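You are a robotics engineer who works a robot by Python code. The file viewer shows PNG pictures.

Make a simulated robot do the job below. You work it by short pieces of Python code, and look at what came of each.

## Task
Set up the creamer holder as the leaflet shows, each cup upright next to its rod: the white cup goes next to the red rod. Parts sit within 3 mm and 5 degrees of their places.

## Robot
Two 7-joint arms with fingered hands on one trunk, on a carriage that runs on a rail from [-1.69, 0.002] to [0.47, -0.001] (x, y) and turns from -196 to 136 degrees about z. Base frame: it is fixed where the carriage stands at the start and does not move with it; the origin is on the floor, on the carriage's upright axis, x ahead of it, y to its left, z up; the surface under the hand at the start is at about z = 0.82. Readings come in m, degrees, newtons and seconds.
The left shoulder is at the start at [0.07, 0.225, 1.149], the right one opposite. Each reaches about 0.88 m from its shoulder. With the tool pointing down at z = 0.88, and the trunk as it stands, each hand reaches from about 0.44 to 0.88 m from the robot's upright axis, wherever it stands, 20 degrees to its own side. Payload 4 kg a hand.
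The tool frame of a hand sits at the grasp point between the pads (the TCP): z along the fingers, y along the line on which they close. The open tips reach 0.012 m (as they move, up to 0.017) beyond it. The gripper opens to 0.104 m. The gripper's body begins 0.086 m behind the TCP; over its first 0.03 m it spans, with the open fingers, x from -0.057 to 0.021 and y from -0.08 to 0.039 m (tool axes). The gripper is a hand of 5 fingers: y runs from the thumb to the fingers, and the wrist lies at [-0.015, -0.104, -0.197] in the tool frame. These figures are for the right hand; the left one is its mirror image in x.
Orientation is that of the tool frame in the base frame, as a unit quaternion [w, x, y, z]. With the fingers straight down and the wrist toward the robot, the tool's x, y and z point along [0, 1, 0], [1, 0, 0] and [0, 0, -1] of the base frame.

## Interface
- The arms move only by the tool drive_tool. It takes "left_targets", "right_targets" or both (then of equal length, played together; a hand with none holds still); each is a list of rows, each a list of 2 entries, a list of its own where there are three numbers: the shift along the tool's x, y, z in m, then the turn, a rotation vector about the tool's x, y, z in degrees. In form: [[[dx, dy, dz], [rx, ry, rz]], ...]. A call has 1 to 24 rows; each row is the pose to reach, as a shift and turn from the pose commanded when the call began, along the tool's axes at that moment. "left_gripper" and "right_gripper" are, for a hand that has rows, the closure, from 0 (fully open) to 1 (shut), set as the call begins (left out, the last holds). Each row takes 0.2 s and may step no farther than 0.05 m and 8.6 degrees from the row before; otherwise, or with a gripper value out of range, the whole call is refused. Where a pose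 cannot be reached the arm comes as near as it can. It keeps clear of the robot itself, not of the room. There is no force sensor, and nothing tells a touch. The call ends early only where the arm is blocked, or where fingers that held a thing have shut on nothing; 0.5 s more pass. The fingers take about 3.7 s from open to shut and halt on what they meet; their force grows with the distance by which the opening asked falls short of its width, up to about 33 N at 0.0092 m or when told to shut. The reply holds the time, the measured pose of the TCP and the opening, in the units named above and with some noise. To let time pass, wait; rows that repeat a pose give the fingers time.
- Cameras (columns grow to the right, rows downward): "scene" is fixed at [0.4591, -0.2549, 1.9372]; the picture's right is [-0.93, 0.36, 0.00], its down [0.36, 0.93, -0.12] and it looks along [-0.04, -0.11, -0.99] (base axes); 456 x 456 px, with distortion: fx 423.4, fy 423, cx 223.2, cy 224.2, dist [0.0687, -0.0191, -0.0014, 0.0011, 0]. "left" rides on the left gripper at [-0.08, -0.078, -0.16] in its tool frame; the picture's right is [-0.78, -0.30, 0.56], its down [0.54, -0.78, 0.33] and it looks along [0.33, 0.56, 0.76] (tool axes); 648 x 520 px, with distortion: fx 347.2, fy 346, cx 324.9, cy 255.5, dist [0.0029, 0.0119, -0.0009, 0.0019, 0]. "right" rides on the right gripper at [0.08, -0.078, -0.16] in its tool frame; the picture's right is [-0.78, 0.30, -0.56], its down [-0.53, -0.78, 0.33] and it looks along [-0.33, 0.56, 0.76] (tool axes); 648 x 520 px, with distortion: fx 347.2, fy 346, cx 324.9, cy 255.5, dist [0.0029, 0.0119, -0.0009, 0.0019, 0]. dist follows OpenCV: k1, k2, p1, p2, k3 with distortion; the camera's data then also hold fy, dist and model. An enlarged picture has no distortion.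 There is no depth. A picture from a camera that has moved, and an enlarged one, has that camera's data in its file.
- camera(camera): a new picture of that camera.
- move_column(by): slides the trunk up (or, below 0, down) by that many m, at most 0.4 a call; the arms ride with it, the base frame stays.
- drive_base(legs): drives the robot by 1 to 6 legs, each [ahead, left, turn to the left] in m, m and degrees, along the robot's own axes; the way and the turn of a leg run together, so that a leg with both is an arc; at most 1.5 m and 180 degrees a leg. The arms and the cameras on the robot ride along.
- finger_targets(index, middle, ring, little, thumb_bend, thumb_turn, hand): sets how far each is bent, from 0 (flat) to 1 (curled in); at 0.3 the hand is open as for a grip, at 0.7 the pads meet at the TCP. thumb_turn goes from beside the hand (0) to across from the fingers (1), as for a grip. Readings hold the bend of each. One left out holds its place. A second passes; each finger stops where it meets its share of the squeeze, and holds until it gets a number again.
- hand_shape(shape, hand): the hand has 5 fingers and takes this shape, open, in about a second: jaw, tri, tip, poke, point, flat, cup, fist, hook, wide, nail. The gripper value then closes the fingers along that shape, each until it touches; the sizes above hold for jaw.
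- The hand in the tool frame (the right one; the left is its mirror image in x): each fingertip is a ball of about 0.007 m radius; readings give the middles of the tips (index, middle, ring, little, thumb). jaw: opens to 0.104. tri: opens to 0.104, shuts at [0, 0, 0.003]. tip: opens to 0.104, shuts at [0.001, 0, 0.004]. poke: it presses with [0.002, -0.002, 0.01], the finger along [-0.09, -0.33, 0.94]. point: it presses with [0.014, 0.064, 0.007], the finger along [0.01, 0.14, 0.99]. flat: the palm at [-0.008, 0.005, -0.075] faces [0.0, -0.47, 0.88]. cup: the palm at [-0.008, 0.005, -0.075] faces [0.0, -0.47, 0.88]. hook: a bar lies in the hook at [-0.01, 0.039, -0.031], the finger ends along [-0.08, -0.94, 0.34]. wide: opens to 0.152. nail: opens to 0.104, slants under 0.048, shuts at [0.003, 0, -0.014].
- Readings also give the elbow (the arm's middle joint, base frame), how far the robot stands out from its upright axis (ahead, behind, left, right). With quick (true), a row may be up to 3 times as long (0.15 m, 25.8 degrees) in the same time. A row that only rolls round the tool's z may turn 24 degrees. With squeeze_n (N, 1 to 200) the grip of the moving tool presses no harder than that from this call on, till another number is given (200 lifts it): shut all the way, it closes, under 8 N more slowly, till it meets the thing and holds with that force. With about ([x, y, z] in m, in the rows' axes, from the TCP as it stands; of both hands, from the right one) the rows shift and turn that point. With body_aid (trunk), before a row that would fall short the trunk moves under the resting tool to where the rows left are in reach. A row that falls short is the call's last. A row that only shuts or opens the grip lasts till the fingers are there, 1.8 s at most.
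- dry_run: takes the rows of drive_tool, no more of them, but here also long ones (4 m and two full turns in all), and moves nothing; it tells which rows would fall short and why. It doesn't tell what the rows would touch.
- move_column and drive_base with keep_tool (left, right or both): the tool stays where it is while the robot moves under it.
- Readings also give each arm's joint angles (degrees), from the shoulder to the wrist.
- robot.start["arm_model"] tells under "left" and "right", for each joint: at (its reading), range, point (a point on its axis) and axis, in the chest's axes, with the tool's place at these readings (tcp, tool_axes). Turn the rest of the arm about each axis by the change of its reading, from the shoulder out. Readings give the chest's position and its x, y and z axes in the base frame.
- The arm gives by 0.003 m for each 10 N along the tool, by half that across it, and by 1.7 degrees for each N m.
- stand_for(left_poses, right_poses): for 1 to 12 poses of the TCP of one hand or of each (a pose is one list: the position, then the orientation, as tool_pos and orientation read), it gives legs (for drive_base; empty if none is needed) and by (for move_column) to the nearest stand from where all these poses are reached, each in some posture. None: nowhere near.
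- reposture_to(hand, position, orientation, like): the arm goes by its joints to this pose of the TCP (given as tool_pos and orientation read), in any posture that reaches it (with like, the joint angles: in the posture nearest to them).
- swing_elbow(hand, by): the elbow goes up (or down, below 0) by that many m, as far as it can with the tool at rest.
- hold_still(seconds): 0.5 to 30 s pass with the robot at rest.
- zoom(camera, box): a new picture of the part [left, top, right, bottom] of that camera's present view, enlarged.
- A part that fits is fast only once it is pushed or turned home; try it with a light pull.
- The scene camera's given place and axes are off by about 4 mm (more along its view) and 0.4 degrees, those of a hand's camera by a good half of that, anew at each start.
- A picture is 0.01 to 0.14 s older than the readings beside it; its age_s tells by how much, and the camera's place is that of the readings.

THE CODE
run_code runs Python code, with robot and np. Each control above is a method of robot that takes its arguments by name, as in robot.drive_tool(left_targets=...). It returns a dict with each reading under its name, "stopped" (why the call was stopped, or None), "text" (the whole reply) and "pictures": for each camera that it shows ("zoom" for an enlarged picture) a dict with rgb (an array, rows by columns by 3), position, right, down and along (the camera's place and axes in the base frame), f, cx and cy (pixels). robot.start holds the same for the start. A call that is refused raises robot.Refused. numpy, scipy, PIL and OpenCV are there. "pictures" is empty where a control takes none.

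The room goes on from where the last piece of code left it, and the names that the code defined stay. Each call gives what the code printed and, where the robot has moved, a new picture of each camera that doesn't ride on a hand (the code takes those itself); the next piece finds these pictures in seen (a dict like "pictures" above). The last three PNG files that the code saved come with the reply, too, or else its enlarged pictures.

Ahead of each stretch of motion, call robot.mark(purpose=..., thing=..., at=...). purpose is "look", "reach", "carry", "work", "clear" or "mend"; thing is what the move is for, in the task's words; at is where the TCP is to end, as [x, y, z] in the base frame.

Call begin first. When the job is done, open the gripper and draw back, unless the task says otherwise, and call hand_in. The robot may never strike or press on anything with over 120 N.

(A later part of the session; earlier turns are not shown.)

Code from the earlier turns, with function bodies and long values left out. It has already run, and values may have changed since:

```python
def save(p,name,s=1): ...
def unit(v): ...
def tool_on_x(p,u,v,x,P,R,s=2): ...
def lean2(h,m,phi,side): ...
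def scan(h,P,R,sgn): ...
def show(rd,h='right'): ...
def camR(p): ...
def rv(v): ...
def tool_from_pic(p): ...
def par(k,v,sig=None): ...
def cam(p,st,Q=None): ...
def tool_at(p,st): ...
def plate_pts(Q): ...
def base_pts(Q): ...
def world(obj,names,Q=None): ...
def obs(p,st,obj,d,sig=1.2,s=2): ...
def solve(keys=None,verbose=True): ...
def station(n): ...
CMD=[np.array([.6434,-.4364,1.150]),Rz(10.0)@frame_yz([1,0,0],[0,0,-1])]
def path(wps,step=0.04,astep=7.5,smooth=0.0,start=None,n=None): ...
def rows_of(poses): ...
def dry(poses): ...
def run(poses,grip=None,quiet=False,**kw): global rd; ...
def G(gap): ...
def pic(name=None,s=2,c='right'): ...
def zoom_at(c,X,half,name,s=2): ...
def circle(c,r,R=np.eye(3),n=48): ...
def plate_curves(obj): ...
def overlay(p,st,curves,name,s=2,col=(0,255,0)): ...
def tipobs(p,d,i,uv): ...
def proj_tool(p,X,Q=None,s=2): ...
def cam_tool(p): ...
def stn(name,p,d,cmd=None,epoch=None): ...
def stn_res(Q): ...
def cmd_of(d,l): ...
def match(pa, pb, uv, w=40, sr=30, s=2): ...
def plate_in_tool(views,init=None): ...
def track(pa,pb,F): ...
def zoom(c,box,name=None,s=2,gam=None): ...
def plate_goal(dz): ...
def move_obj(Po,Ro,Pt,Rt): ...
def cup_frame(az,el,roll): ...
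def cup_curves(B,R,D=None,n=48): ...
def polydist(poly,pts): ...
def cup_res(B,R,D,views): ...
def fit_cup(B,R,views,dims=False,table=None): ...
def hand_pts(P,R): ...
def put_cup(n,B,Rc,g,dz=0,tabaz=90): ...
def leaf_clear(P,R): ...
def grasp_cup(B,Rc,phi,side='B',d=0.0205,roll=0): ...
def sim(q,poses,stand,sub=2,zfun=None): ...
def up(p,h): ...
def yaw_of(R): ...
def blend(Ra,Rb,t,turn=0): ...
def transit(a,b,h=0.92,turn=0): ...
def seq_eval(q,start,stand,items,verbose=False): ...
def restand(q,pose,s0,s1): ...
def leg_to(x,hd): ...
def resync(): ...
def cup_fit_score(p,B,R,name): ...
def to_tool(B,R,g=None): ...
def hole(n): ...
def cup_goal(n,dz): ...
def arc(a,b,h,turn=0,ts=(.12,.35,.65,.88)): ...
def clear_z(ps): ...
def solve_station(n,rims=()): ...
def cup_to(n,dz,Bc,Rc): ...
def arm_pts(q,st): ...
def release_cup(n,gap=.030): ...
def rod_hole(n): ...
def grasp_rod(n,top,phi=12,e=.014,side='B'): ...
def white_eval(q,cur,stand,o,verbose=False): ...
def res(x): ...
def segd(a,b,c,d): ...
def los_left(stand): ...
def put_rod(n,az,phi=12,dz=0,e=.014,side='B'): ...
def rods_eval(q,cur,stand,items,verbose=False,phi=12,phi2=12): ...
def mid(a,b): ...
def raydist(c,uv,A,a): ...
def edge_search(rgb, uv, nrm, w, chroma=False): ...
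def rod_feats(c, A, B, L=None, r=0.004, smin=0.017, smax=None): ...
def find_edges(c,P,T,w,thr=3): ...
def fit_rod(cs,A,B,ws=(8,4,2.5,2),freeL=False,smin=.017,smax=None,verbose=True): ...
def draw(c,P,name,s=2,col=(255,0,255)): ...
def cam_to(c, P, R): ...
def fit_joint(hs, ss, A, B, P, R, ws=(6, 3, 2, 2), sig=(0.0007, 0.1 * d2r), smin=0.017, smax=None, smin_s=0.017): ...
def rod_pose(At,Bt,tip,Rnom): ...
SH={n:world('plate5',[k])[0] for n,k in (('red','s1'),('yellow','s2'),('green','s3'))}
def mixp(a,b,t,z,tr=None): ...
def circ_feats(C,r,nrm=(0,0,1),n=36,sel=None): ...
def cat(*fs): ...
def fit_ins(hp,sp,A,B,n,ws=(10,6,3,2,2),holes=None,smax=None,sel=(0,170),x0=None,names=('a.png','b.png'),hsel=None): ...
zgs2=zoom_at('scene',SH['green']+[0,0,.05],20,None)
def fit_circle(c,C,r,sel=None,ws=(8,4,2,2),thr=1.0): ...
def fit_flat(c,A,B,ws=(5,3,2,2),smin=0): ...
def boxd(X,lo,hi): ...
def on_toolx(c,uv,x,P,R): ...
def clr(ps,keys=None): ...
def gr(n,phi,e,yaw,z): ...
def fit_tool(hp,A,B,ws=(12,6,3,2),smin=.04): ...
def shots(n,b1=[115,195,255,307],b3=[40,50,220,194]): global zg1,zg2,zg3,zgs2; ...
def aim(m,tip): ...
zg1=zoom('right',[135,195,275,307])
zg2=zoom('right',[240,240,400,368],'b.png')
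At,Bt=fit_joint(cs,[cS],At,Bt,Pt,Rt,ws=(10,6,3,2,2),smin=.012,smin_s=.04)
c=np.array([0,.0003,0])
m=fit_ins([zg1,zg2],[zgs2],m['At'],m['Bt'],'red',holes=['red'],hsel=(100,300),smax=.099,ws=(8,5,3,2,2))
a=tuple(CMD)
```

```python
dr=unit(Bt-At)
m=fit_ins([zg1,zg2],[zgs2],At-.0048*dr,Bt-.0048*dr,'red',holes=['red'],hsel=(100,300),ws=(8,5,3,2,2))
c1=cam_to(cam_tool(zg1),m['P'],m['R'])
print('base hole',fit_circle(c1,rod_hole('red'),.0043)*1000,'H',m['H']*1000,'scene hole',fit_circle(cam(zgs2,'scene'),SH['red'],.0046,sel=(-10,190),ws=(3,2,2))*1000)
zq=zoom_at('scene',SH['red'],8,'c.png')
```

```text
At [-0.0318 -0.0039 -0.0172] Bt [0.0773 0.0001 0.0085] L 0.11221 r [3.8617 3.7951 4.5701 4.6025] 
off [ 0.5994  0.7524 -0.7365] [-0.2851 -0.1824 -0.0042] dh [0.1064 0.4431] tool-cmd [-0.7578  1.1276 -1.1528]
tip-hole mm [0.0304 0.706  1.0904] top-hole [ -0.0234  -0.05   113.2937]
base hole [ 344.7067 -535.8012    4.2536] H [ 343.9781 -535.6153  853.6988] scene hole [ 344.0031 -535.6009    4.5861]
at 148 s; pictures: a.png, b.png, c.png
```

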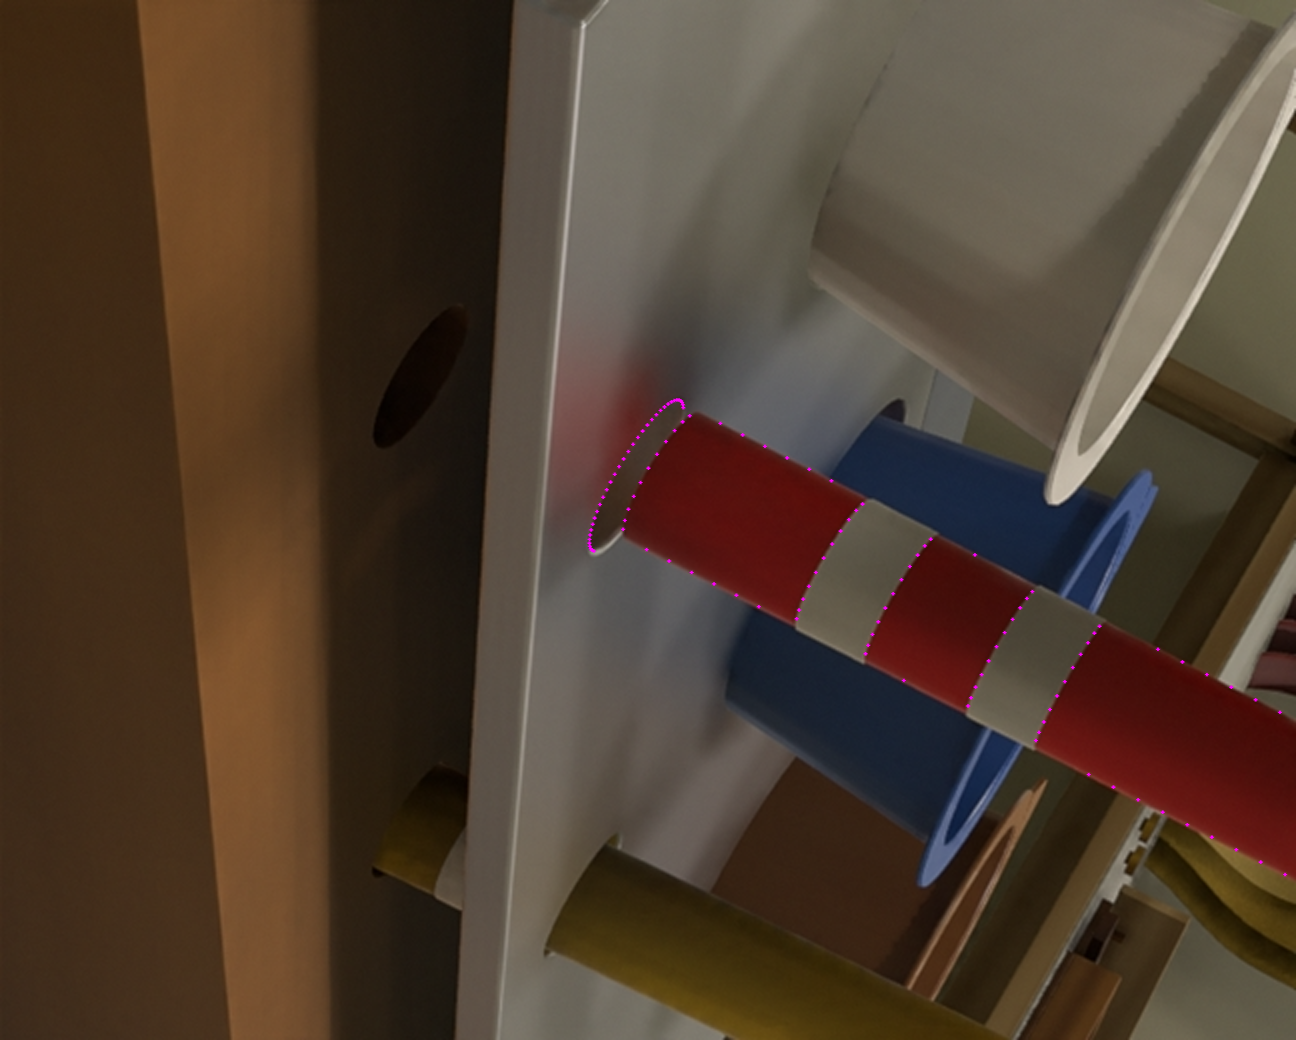

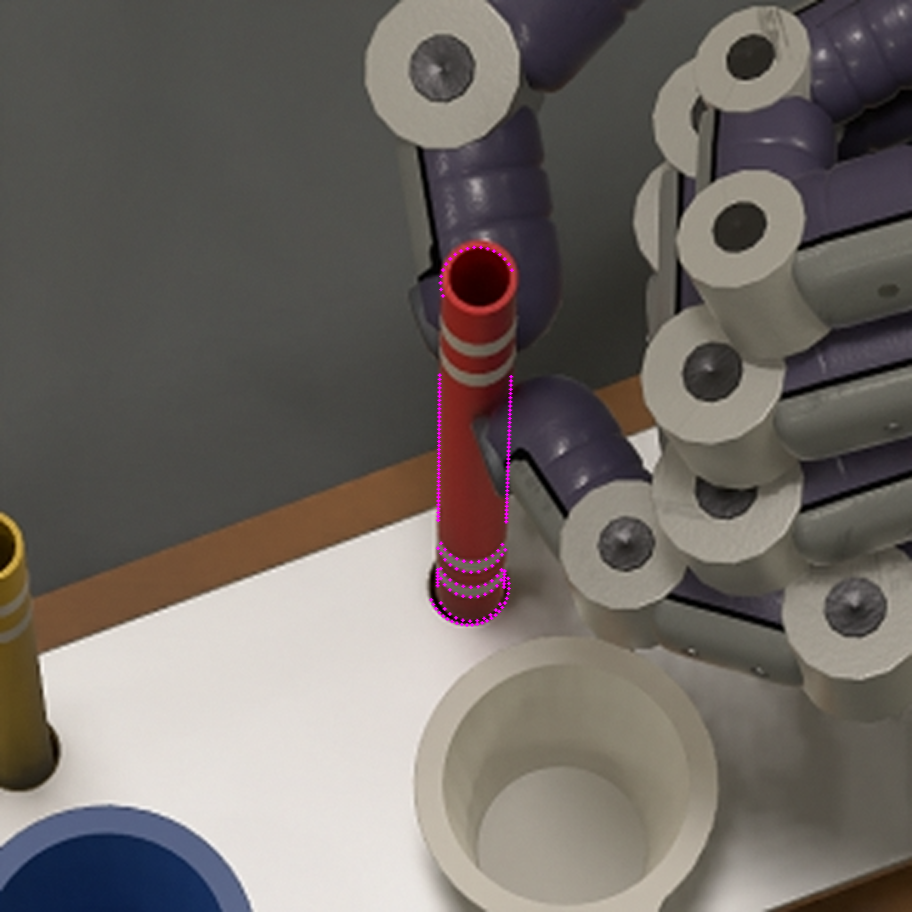

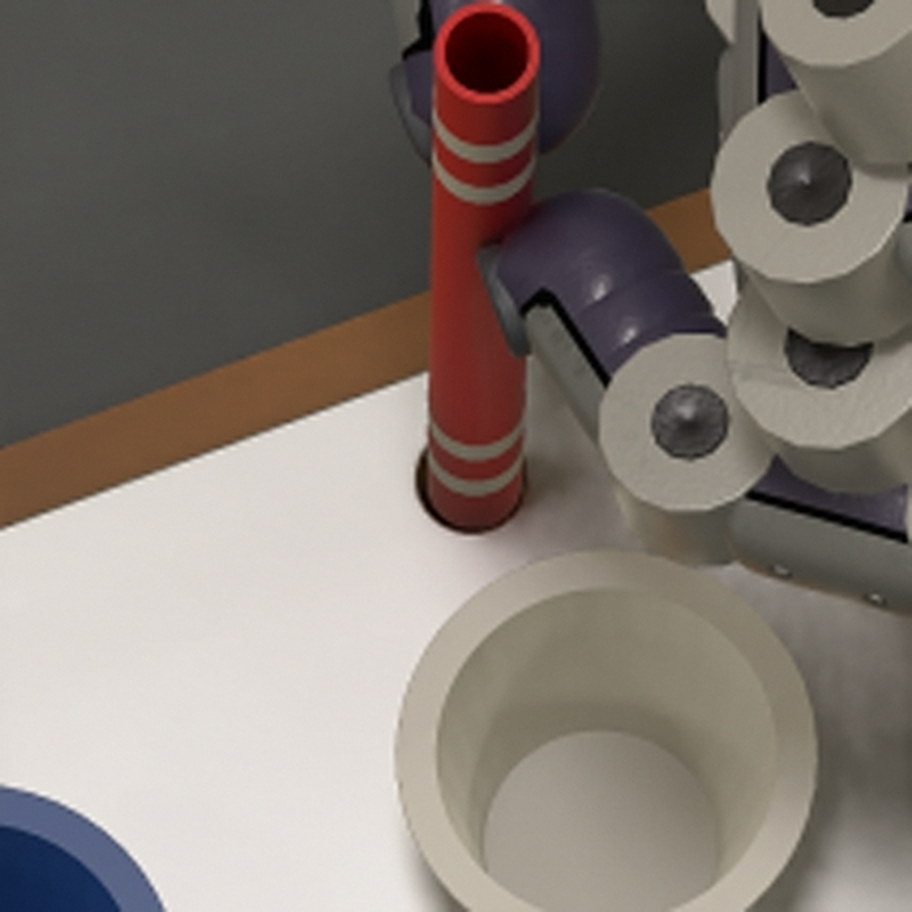

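```python
a=tuple(CMD);c=np.array([0,-.0005,0])
robot.mark(purpose='mend',thing='red rod',at=[float(v) for v in a[0]+c+[0,0,-.0023]])
run([(a[0]+c+[0,0,-d],a[1]) for d in (.0002,.0009,.0016,.0023)])
shots('red',b3=[60,190,300,382]);save(np.clip((zg1['rgb']/255.)**.6*290,0,255),'c.png',2)
m=fit_ins([zg1,zg2],[zgs2],m['At'],m['Bt'],'red',holes=['red'],hsel=(100,300),smax=.108,ws=(8,5,3,2,2))
```

```text
t 149.2 rows 4 stopped None pos [ 0.3547 -0.5329  0.931 ] err mm [0.7 1.  0.2] deg [ 0.13 -0.04  0.18] gap 0.0028
  q [-9.5, 28.7, 44.4, 62.2, -73.9, 89.5, -5.7] elbow [-0.0144, -0.4011, 1.0818] chest [-0.0534, 0.0005, 1.3698] 
  tips [[0.0036, 0.0057, -0.0139], [-0.0087, -0.0028, -0.0566], [-0.0257, -0.0056, -0.0646], [-0.0372, -0.006, -0.0694], [0.0022, -0.0109, -0.0148]]
At [-0.0318 -0.0039 -0.0172] Bt [ 0.0774 -0.      0.0082] L 0.11217 r [3.8559 3.8175 4.5486 4.6188] 
off [ 0.452   0.6759 -0.0826] [-0.1925 -0.1482 -0.0033] dh [0.1534 0.4064] tool-cmd [-0.0039  0.9095 -0.0407]
tip-hole mm [ 0.701  -0.0113 -0.1151] top-hole [  0.6348  -0.7567 112.0566]
at 149 s; pictures: scene, c.png, a.png, b.png
```

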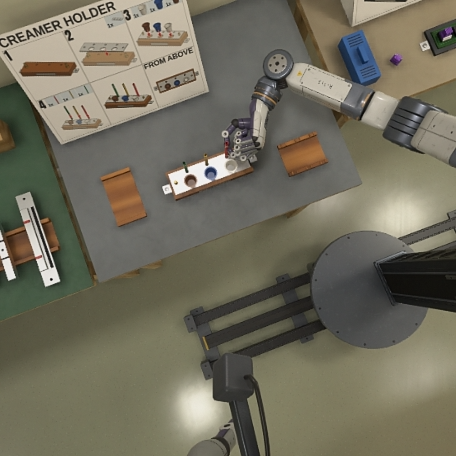

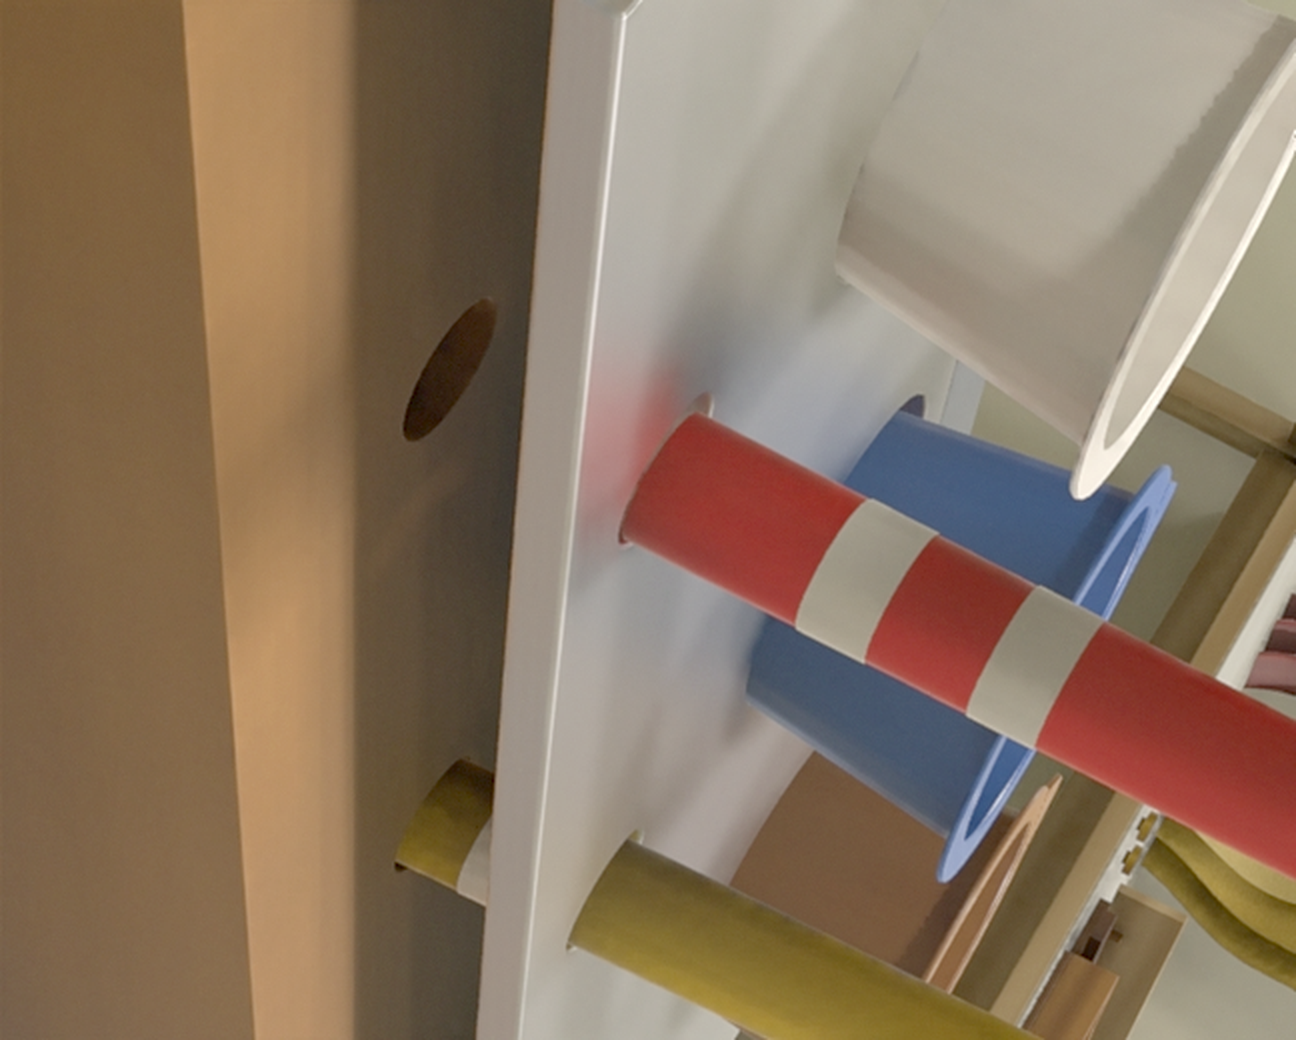

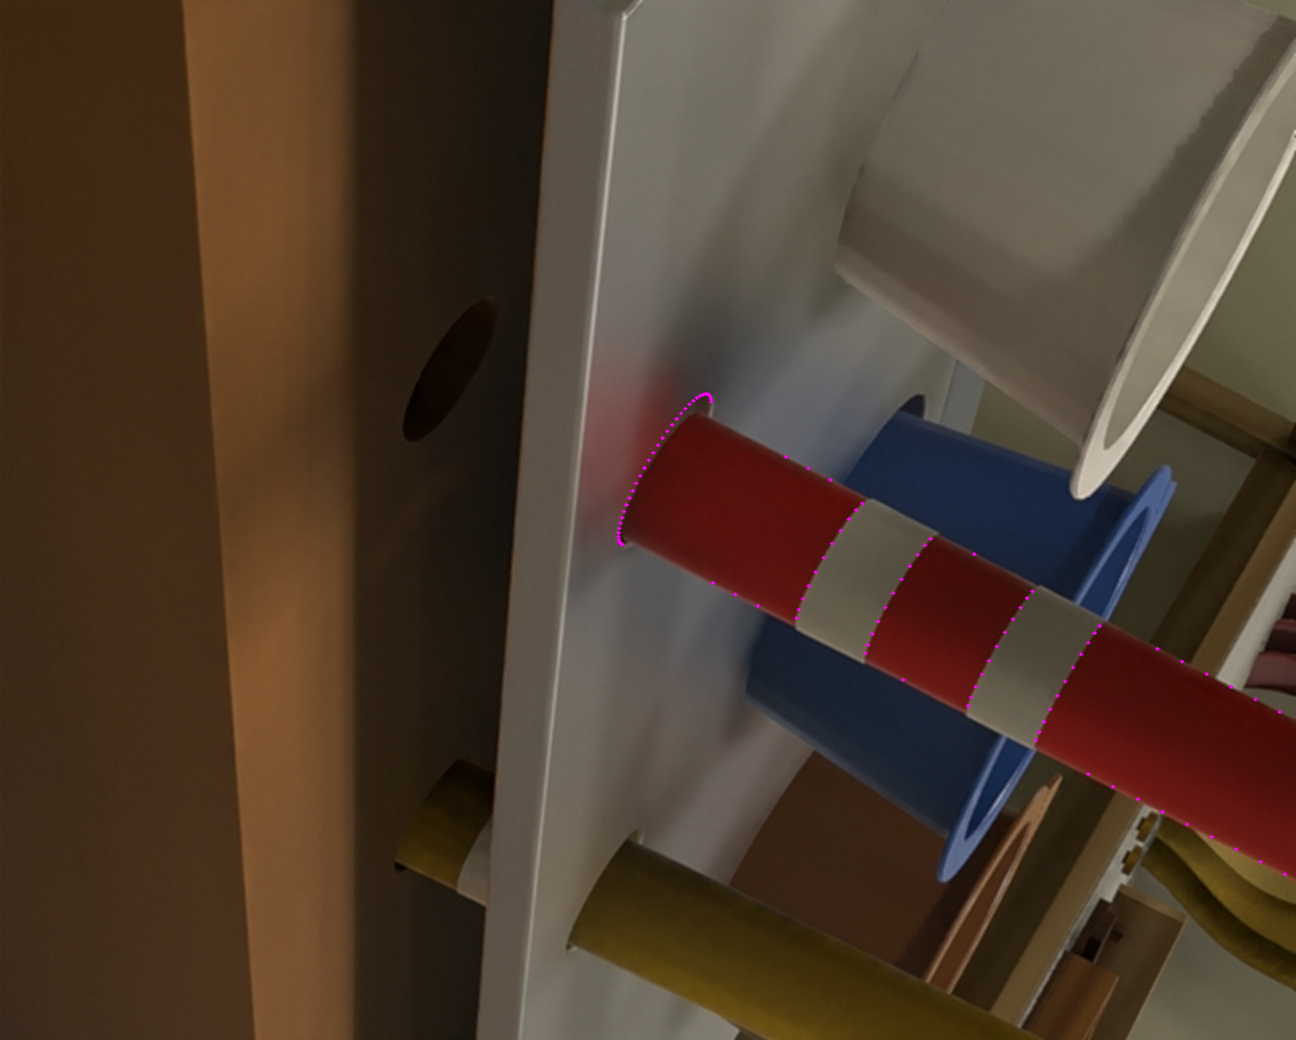

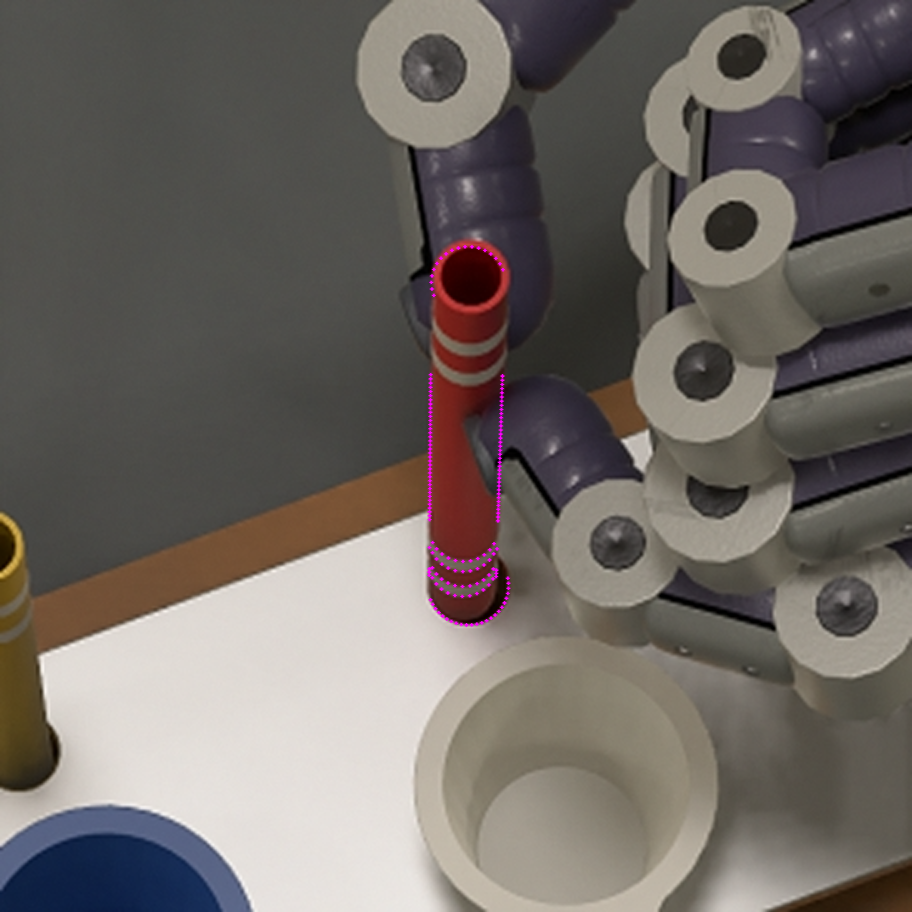

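```python
a=tuple(CMD);c=np.array([-.0006,0,0])
run([(a[0]+c+[0,0,-d],a[1]) for d in (.0001,.0007,.0014,.0022)])
shots('red',b3=[60,190,300,382]);save(np.clip((zg1['rgb']/255.)**.6*290,0,255),'c.png',2)
m=fit_ins([zg1,zg2],[zgs2],m['At'],m['Bt'],'red',holes=['red'],hsel=(100,300),smax=.108,ws=(8,5,3,2,2))
```

```text
t 150.4 rows 4 stopped None pos [ 0.3532 -0.5337  0.9281] err mm [-0.2  0.2 -0.5] deg [ 0.13 -0.04  0.18] gap 0.0027
  q [-9.5, 28.7, 44.2, 61.6, -73.9, 89.5, -6.2] elbow [-0.0144, -0.4011, 1.0818] chest [-0.0534, 0.0006, 1.3698] 
  tips [[0.0043, 0.0059, -0.0148], [-0.0087, -0.0028, -0.0566], [-0.0257, -0.0056, -0.0646], [-0.0372, -0.006, -0.0694], [0.0028, -0.0116, -0.0148]]
At [-0.0319 -0.0042 -0.0164] Bt [ 0.0773 -0.0003  0.0086] L 0.11212 r [3.8634 3.7282 4.5304 4.7197] 
off [0.2739 0.8996 0.0863] [-0.2932 -0.1908 -0.0035] dh [0.1376 0.2811] tool-cmd [-0.5018  1.0238 -0.8111]
tip-hole mm [-0.171  -0.2102 -3.0786] top-hole [  0.3634  -0.7031 109.0435]
at 150 s; pictures: scene, c.png, a.png, b.png
```

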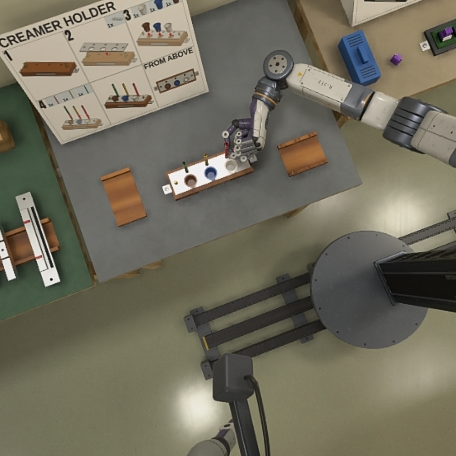

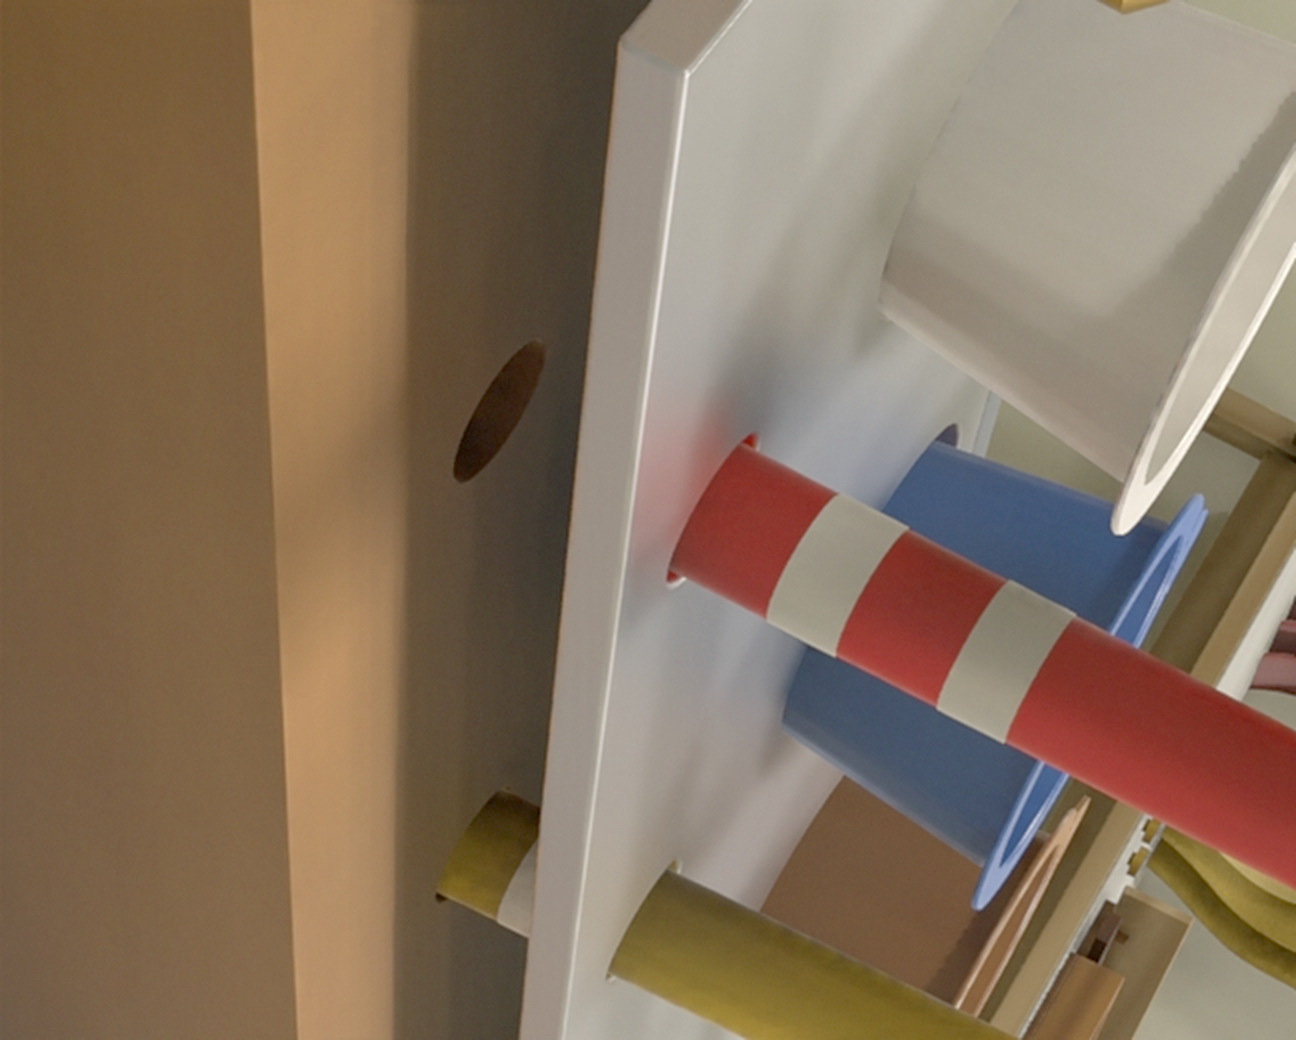

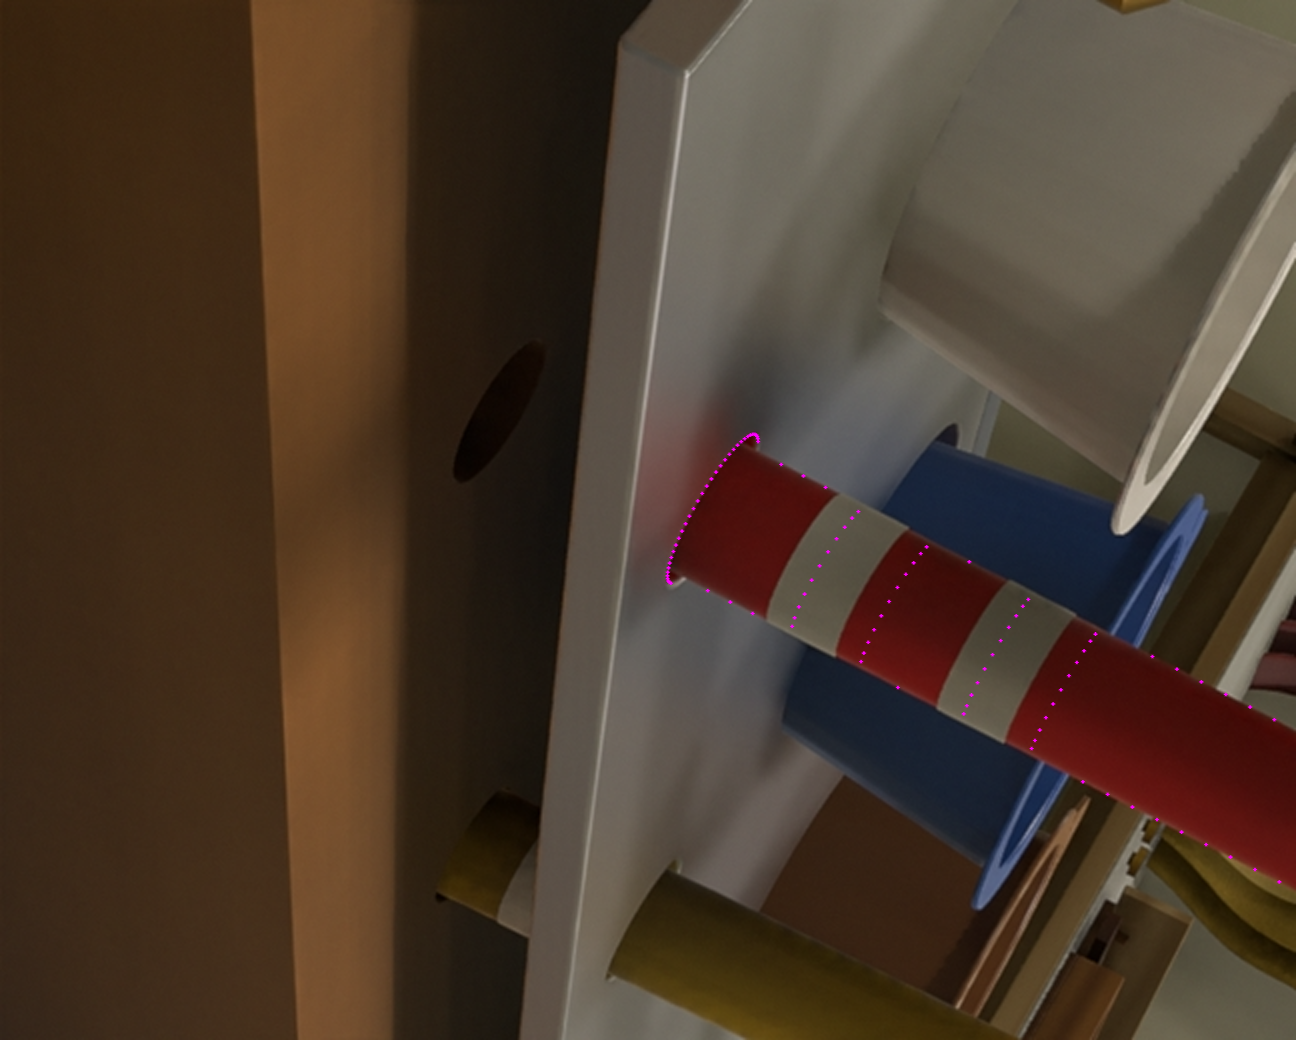

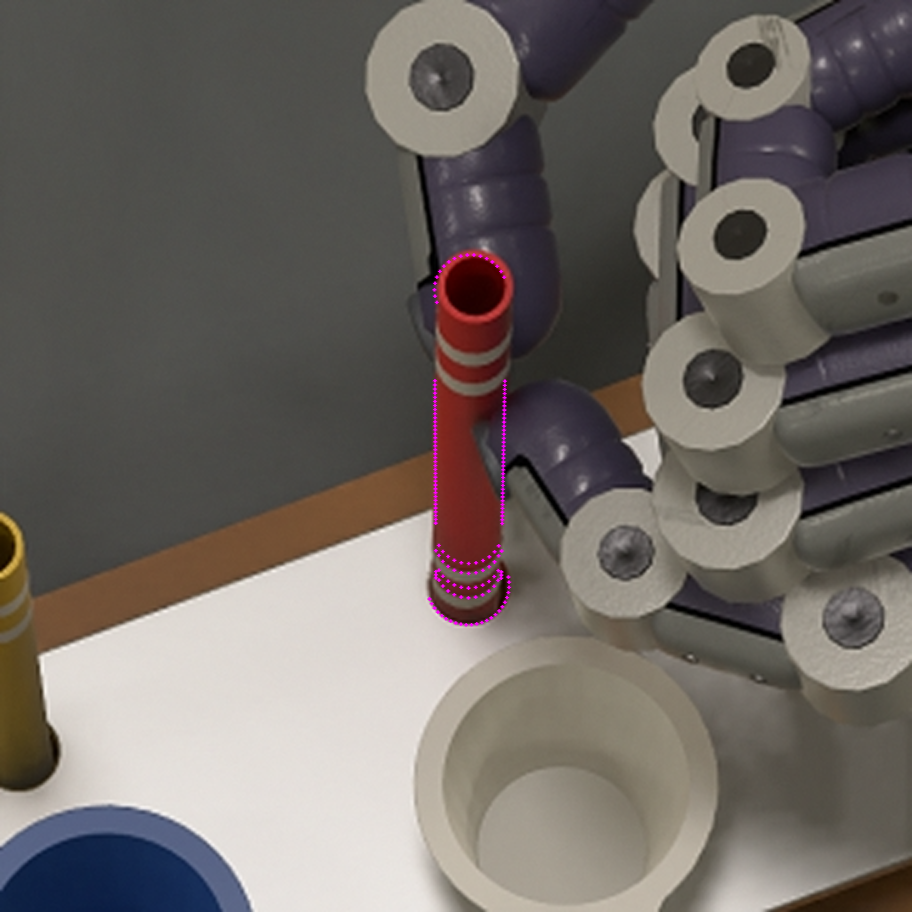

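```python
dr=unit(m['Bt']-m['At']);save(zg2,'c.png',2)
m=fit_ins([zg1,zg2],[zgs2],m['At']+.0014*dr,m['Bt']+.0014*dr,'red',holes=['red'],hsel=(100,300),smax=.106,ws=(8,5,3,2,2))
print(clr([up(tuple(CMD),-.025)]))
```

```text
At [-0.0304 -0.0043 -0.0163] Bt [0.0787 0.     0.0095] L 0.11222 r [3.8655 3.8237 4.5413 4.5841] 
off [0.2149 1.0356 0.0929] [-0.2073 -0.202  -0.0071] dh [0.1216 0.5025] tool-cmd [-0.5608  1.1599 -0.8045]
tip-hole mm [ 0.3492  0.1718 -4.6127] top-hole [  0.0917  -0.9997 107.6019]
{'cups': (19.5, 0, 'iDIP'), 'table': (16.6, 0, 'cam')}
at 150 s; pictures: c.png, a.png, b.png
```

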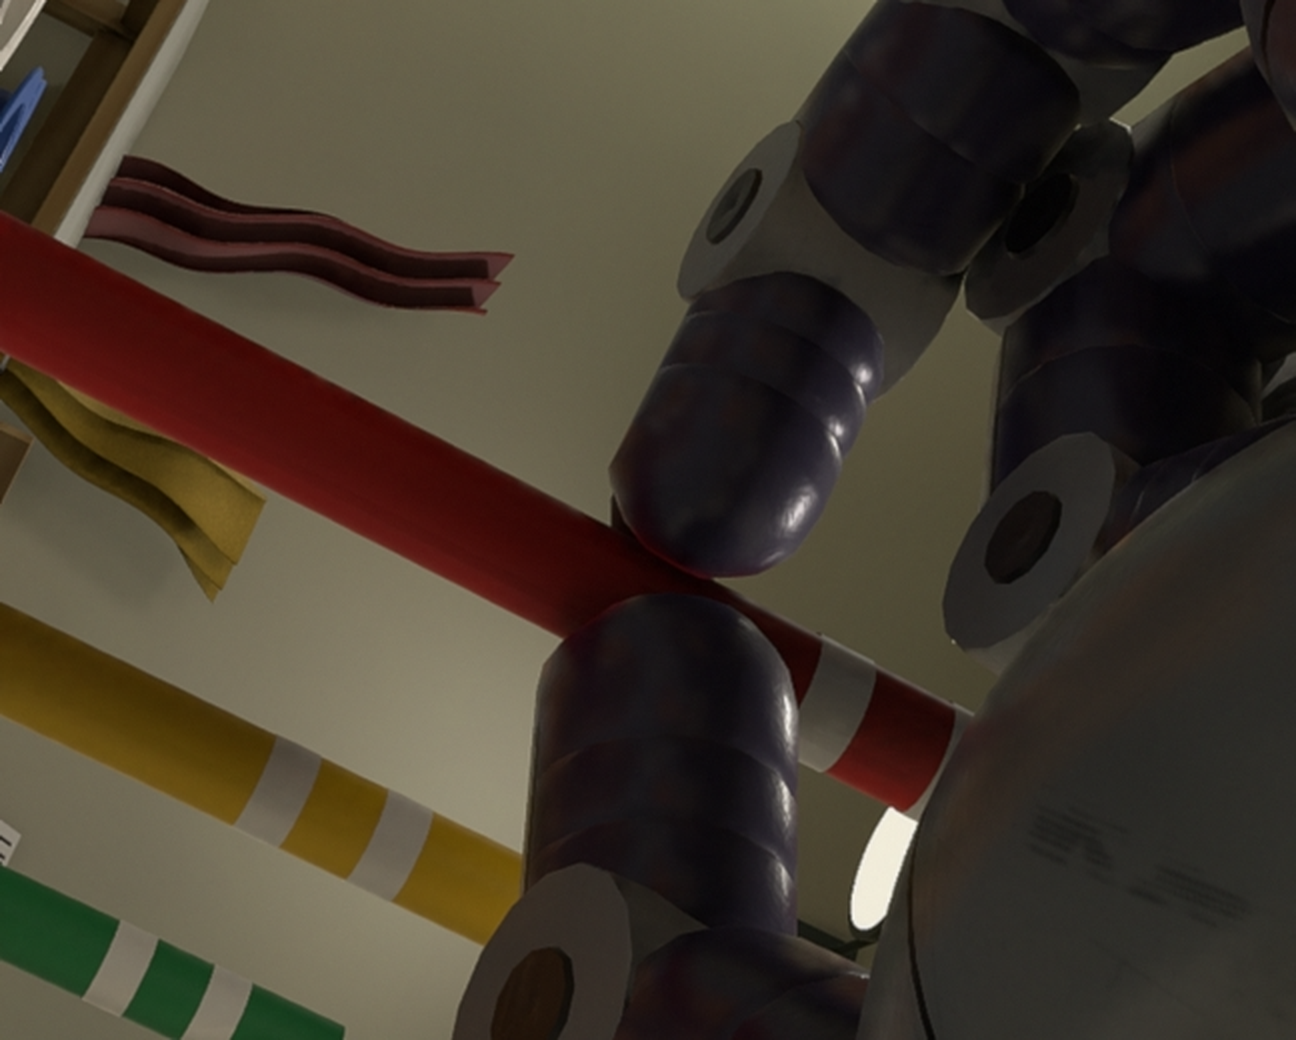

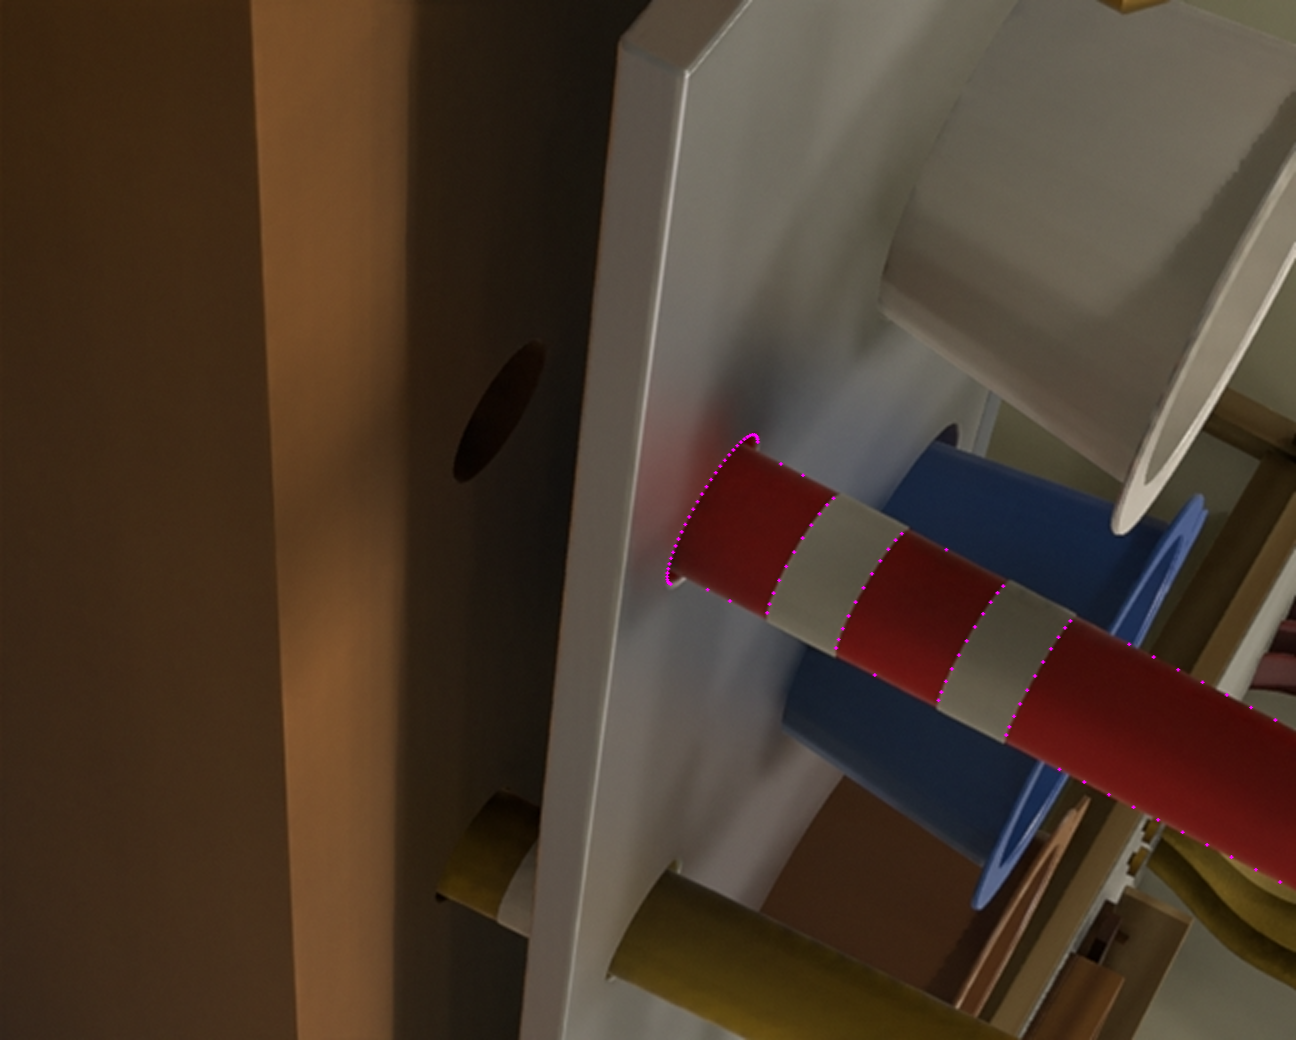

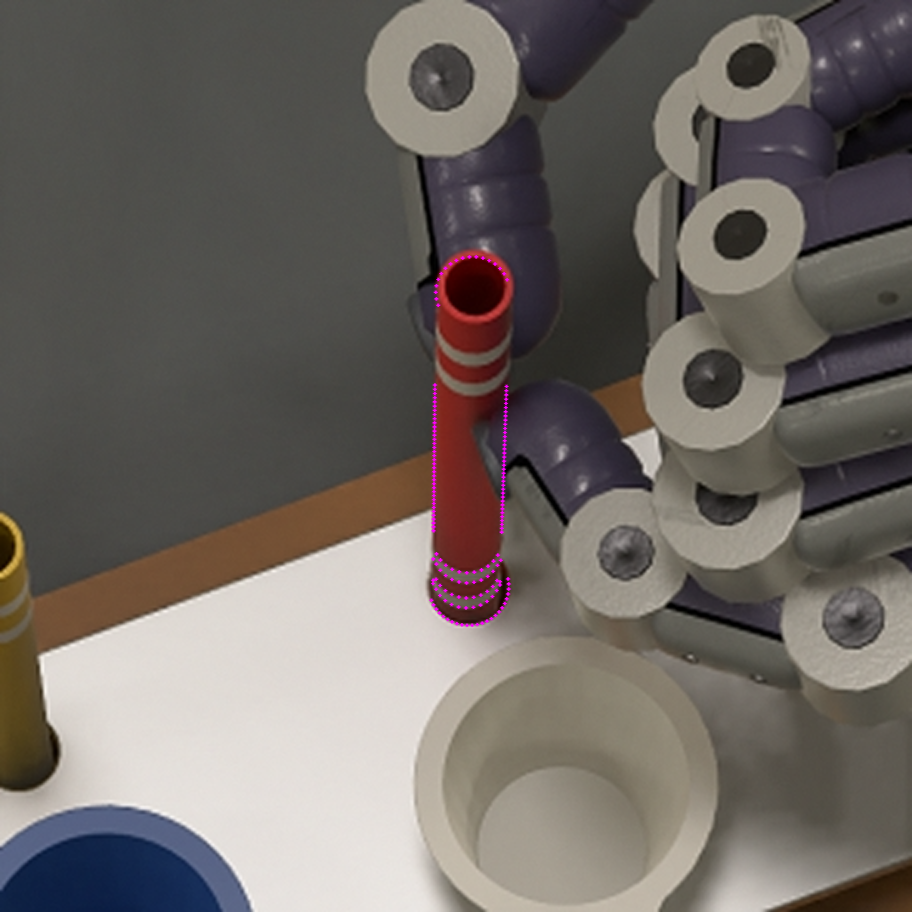

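```python
t=aim(m,m['H']+[0.0001,-.0003,-.0114]);a=tuple(CMD)
robot.mark(purpose='carry',thing='red rod',at=[float(v) for v in t[0]+[0,0,-.017]])
run([mixp(a,t,k,a[0][2]*(1-k)+t[0][2]*k) for k in (.35,.75,1)])
shots('red',b3=[60,190,300,382]);save(np.clip((zg1['rgb']/255.)**.6*290,0,255),'c.png',2)
m=fit_ins([zg1,zg2],[zgs2],m['At'],m['Bt'],'red',holes=['red'],hsel=(100,300),smax=.099,ws=(8,5,3,2,2))
```

```text
t 151.3 rows 3 stopped None pos [ 0.3542 -0.5324  0.9224] err mm [0.8 1.1 0.6] deg [0.23 0.23 0.23] gap 0.0027
  q [-9.2, 28.8, 43.8, 60.7, -74.3, 89.3, -7.3] elbow [-0.0113, -0.4005, 1.0804] chest [-0.0533, 0.0006, 1.3698] 
  tips [[0.0043, 0.0059, -0.0148], [-0.0087, -0.0028, -0.0566], [-0.0257, -0.0056, -0.0646], [-0.0372, -0.006, -0.0694], [0.0028, -0.0116, -0.0148]]
At [-0.0305 -0.0042 -0.0163] Bt [0.0787 0.0001 0.0096] L 0.11224 r [3.8694 3.7789 3.9087 4.7453] 
off [0.1196 0.2969 0.1995] [-0.1099 -0.0397 -0.003 ] dh [0.1802 0.1811] tool-cmd [-0.2006  0.8629  0.4541]
tip-hole mm [  0.4588   0.055  -10.145 ] top-hole [  0.4809  -0.3206 102.0993]
at 151 s; pictures: scene, c.png, a.png, b.png
```

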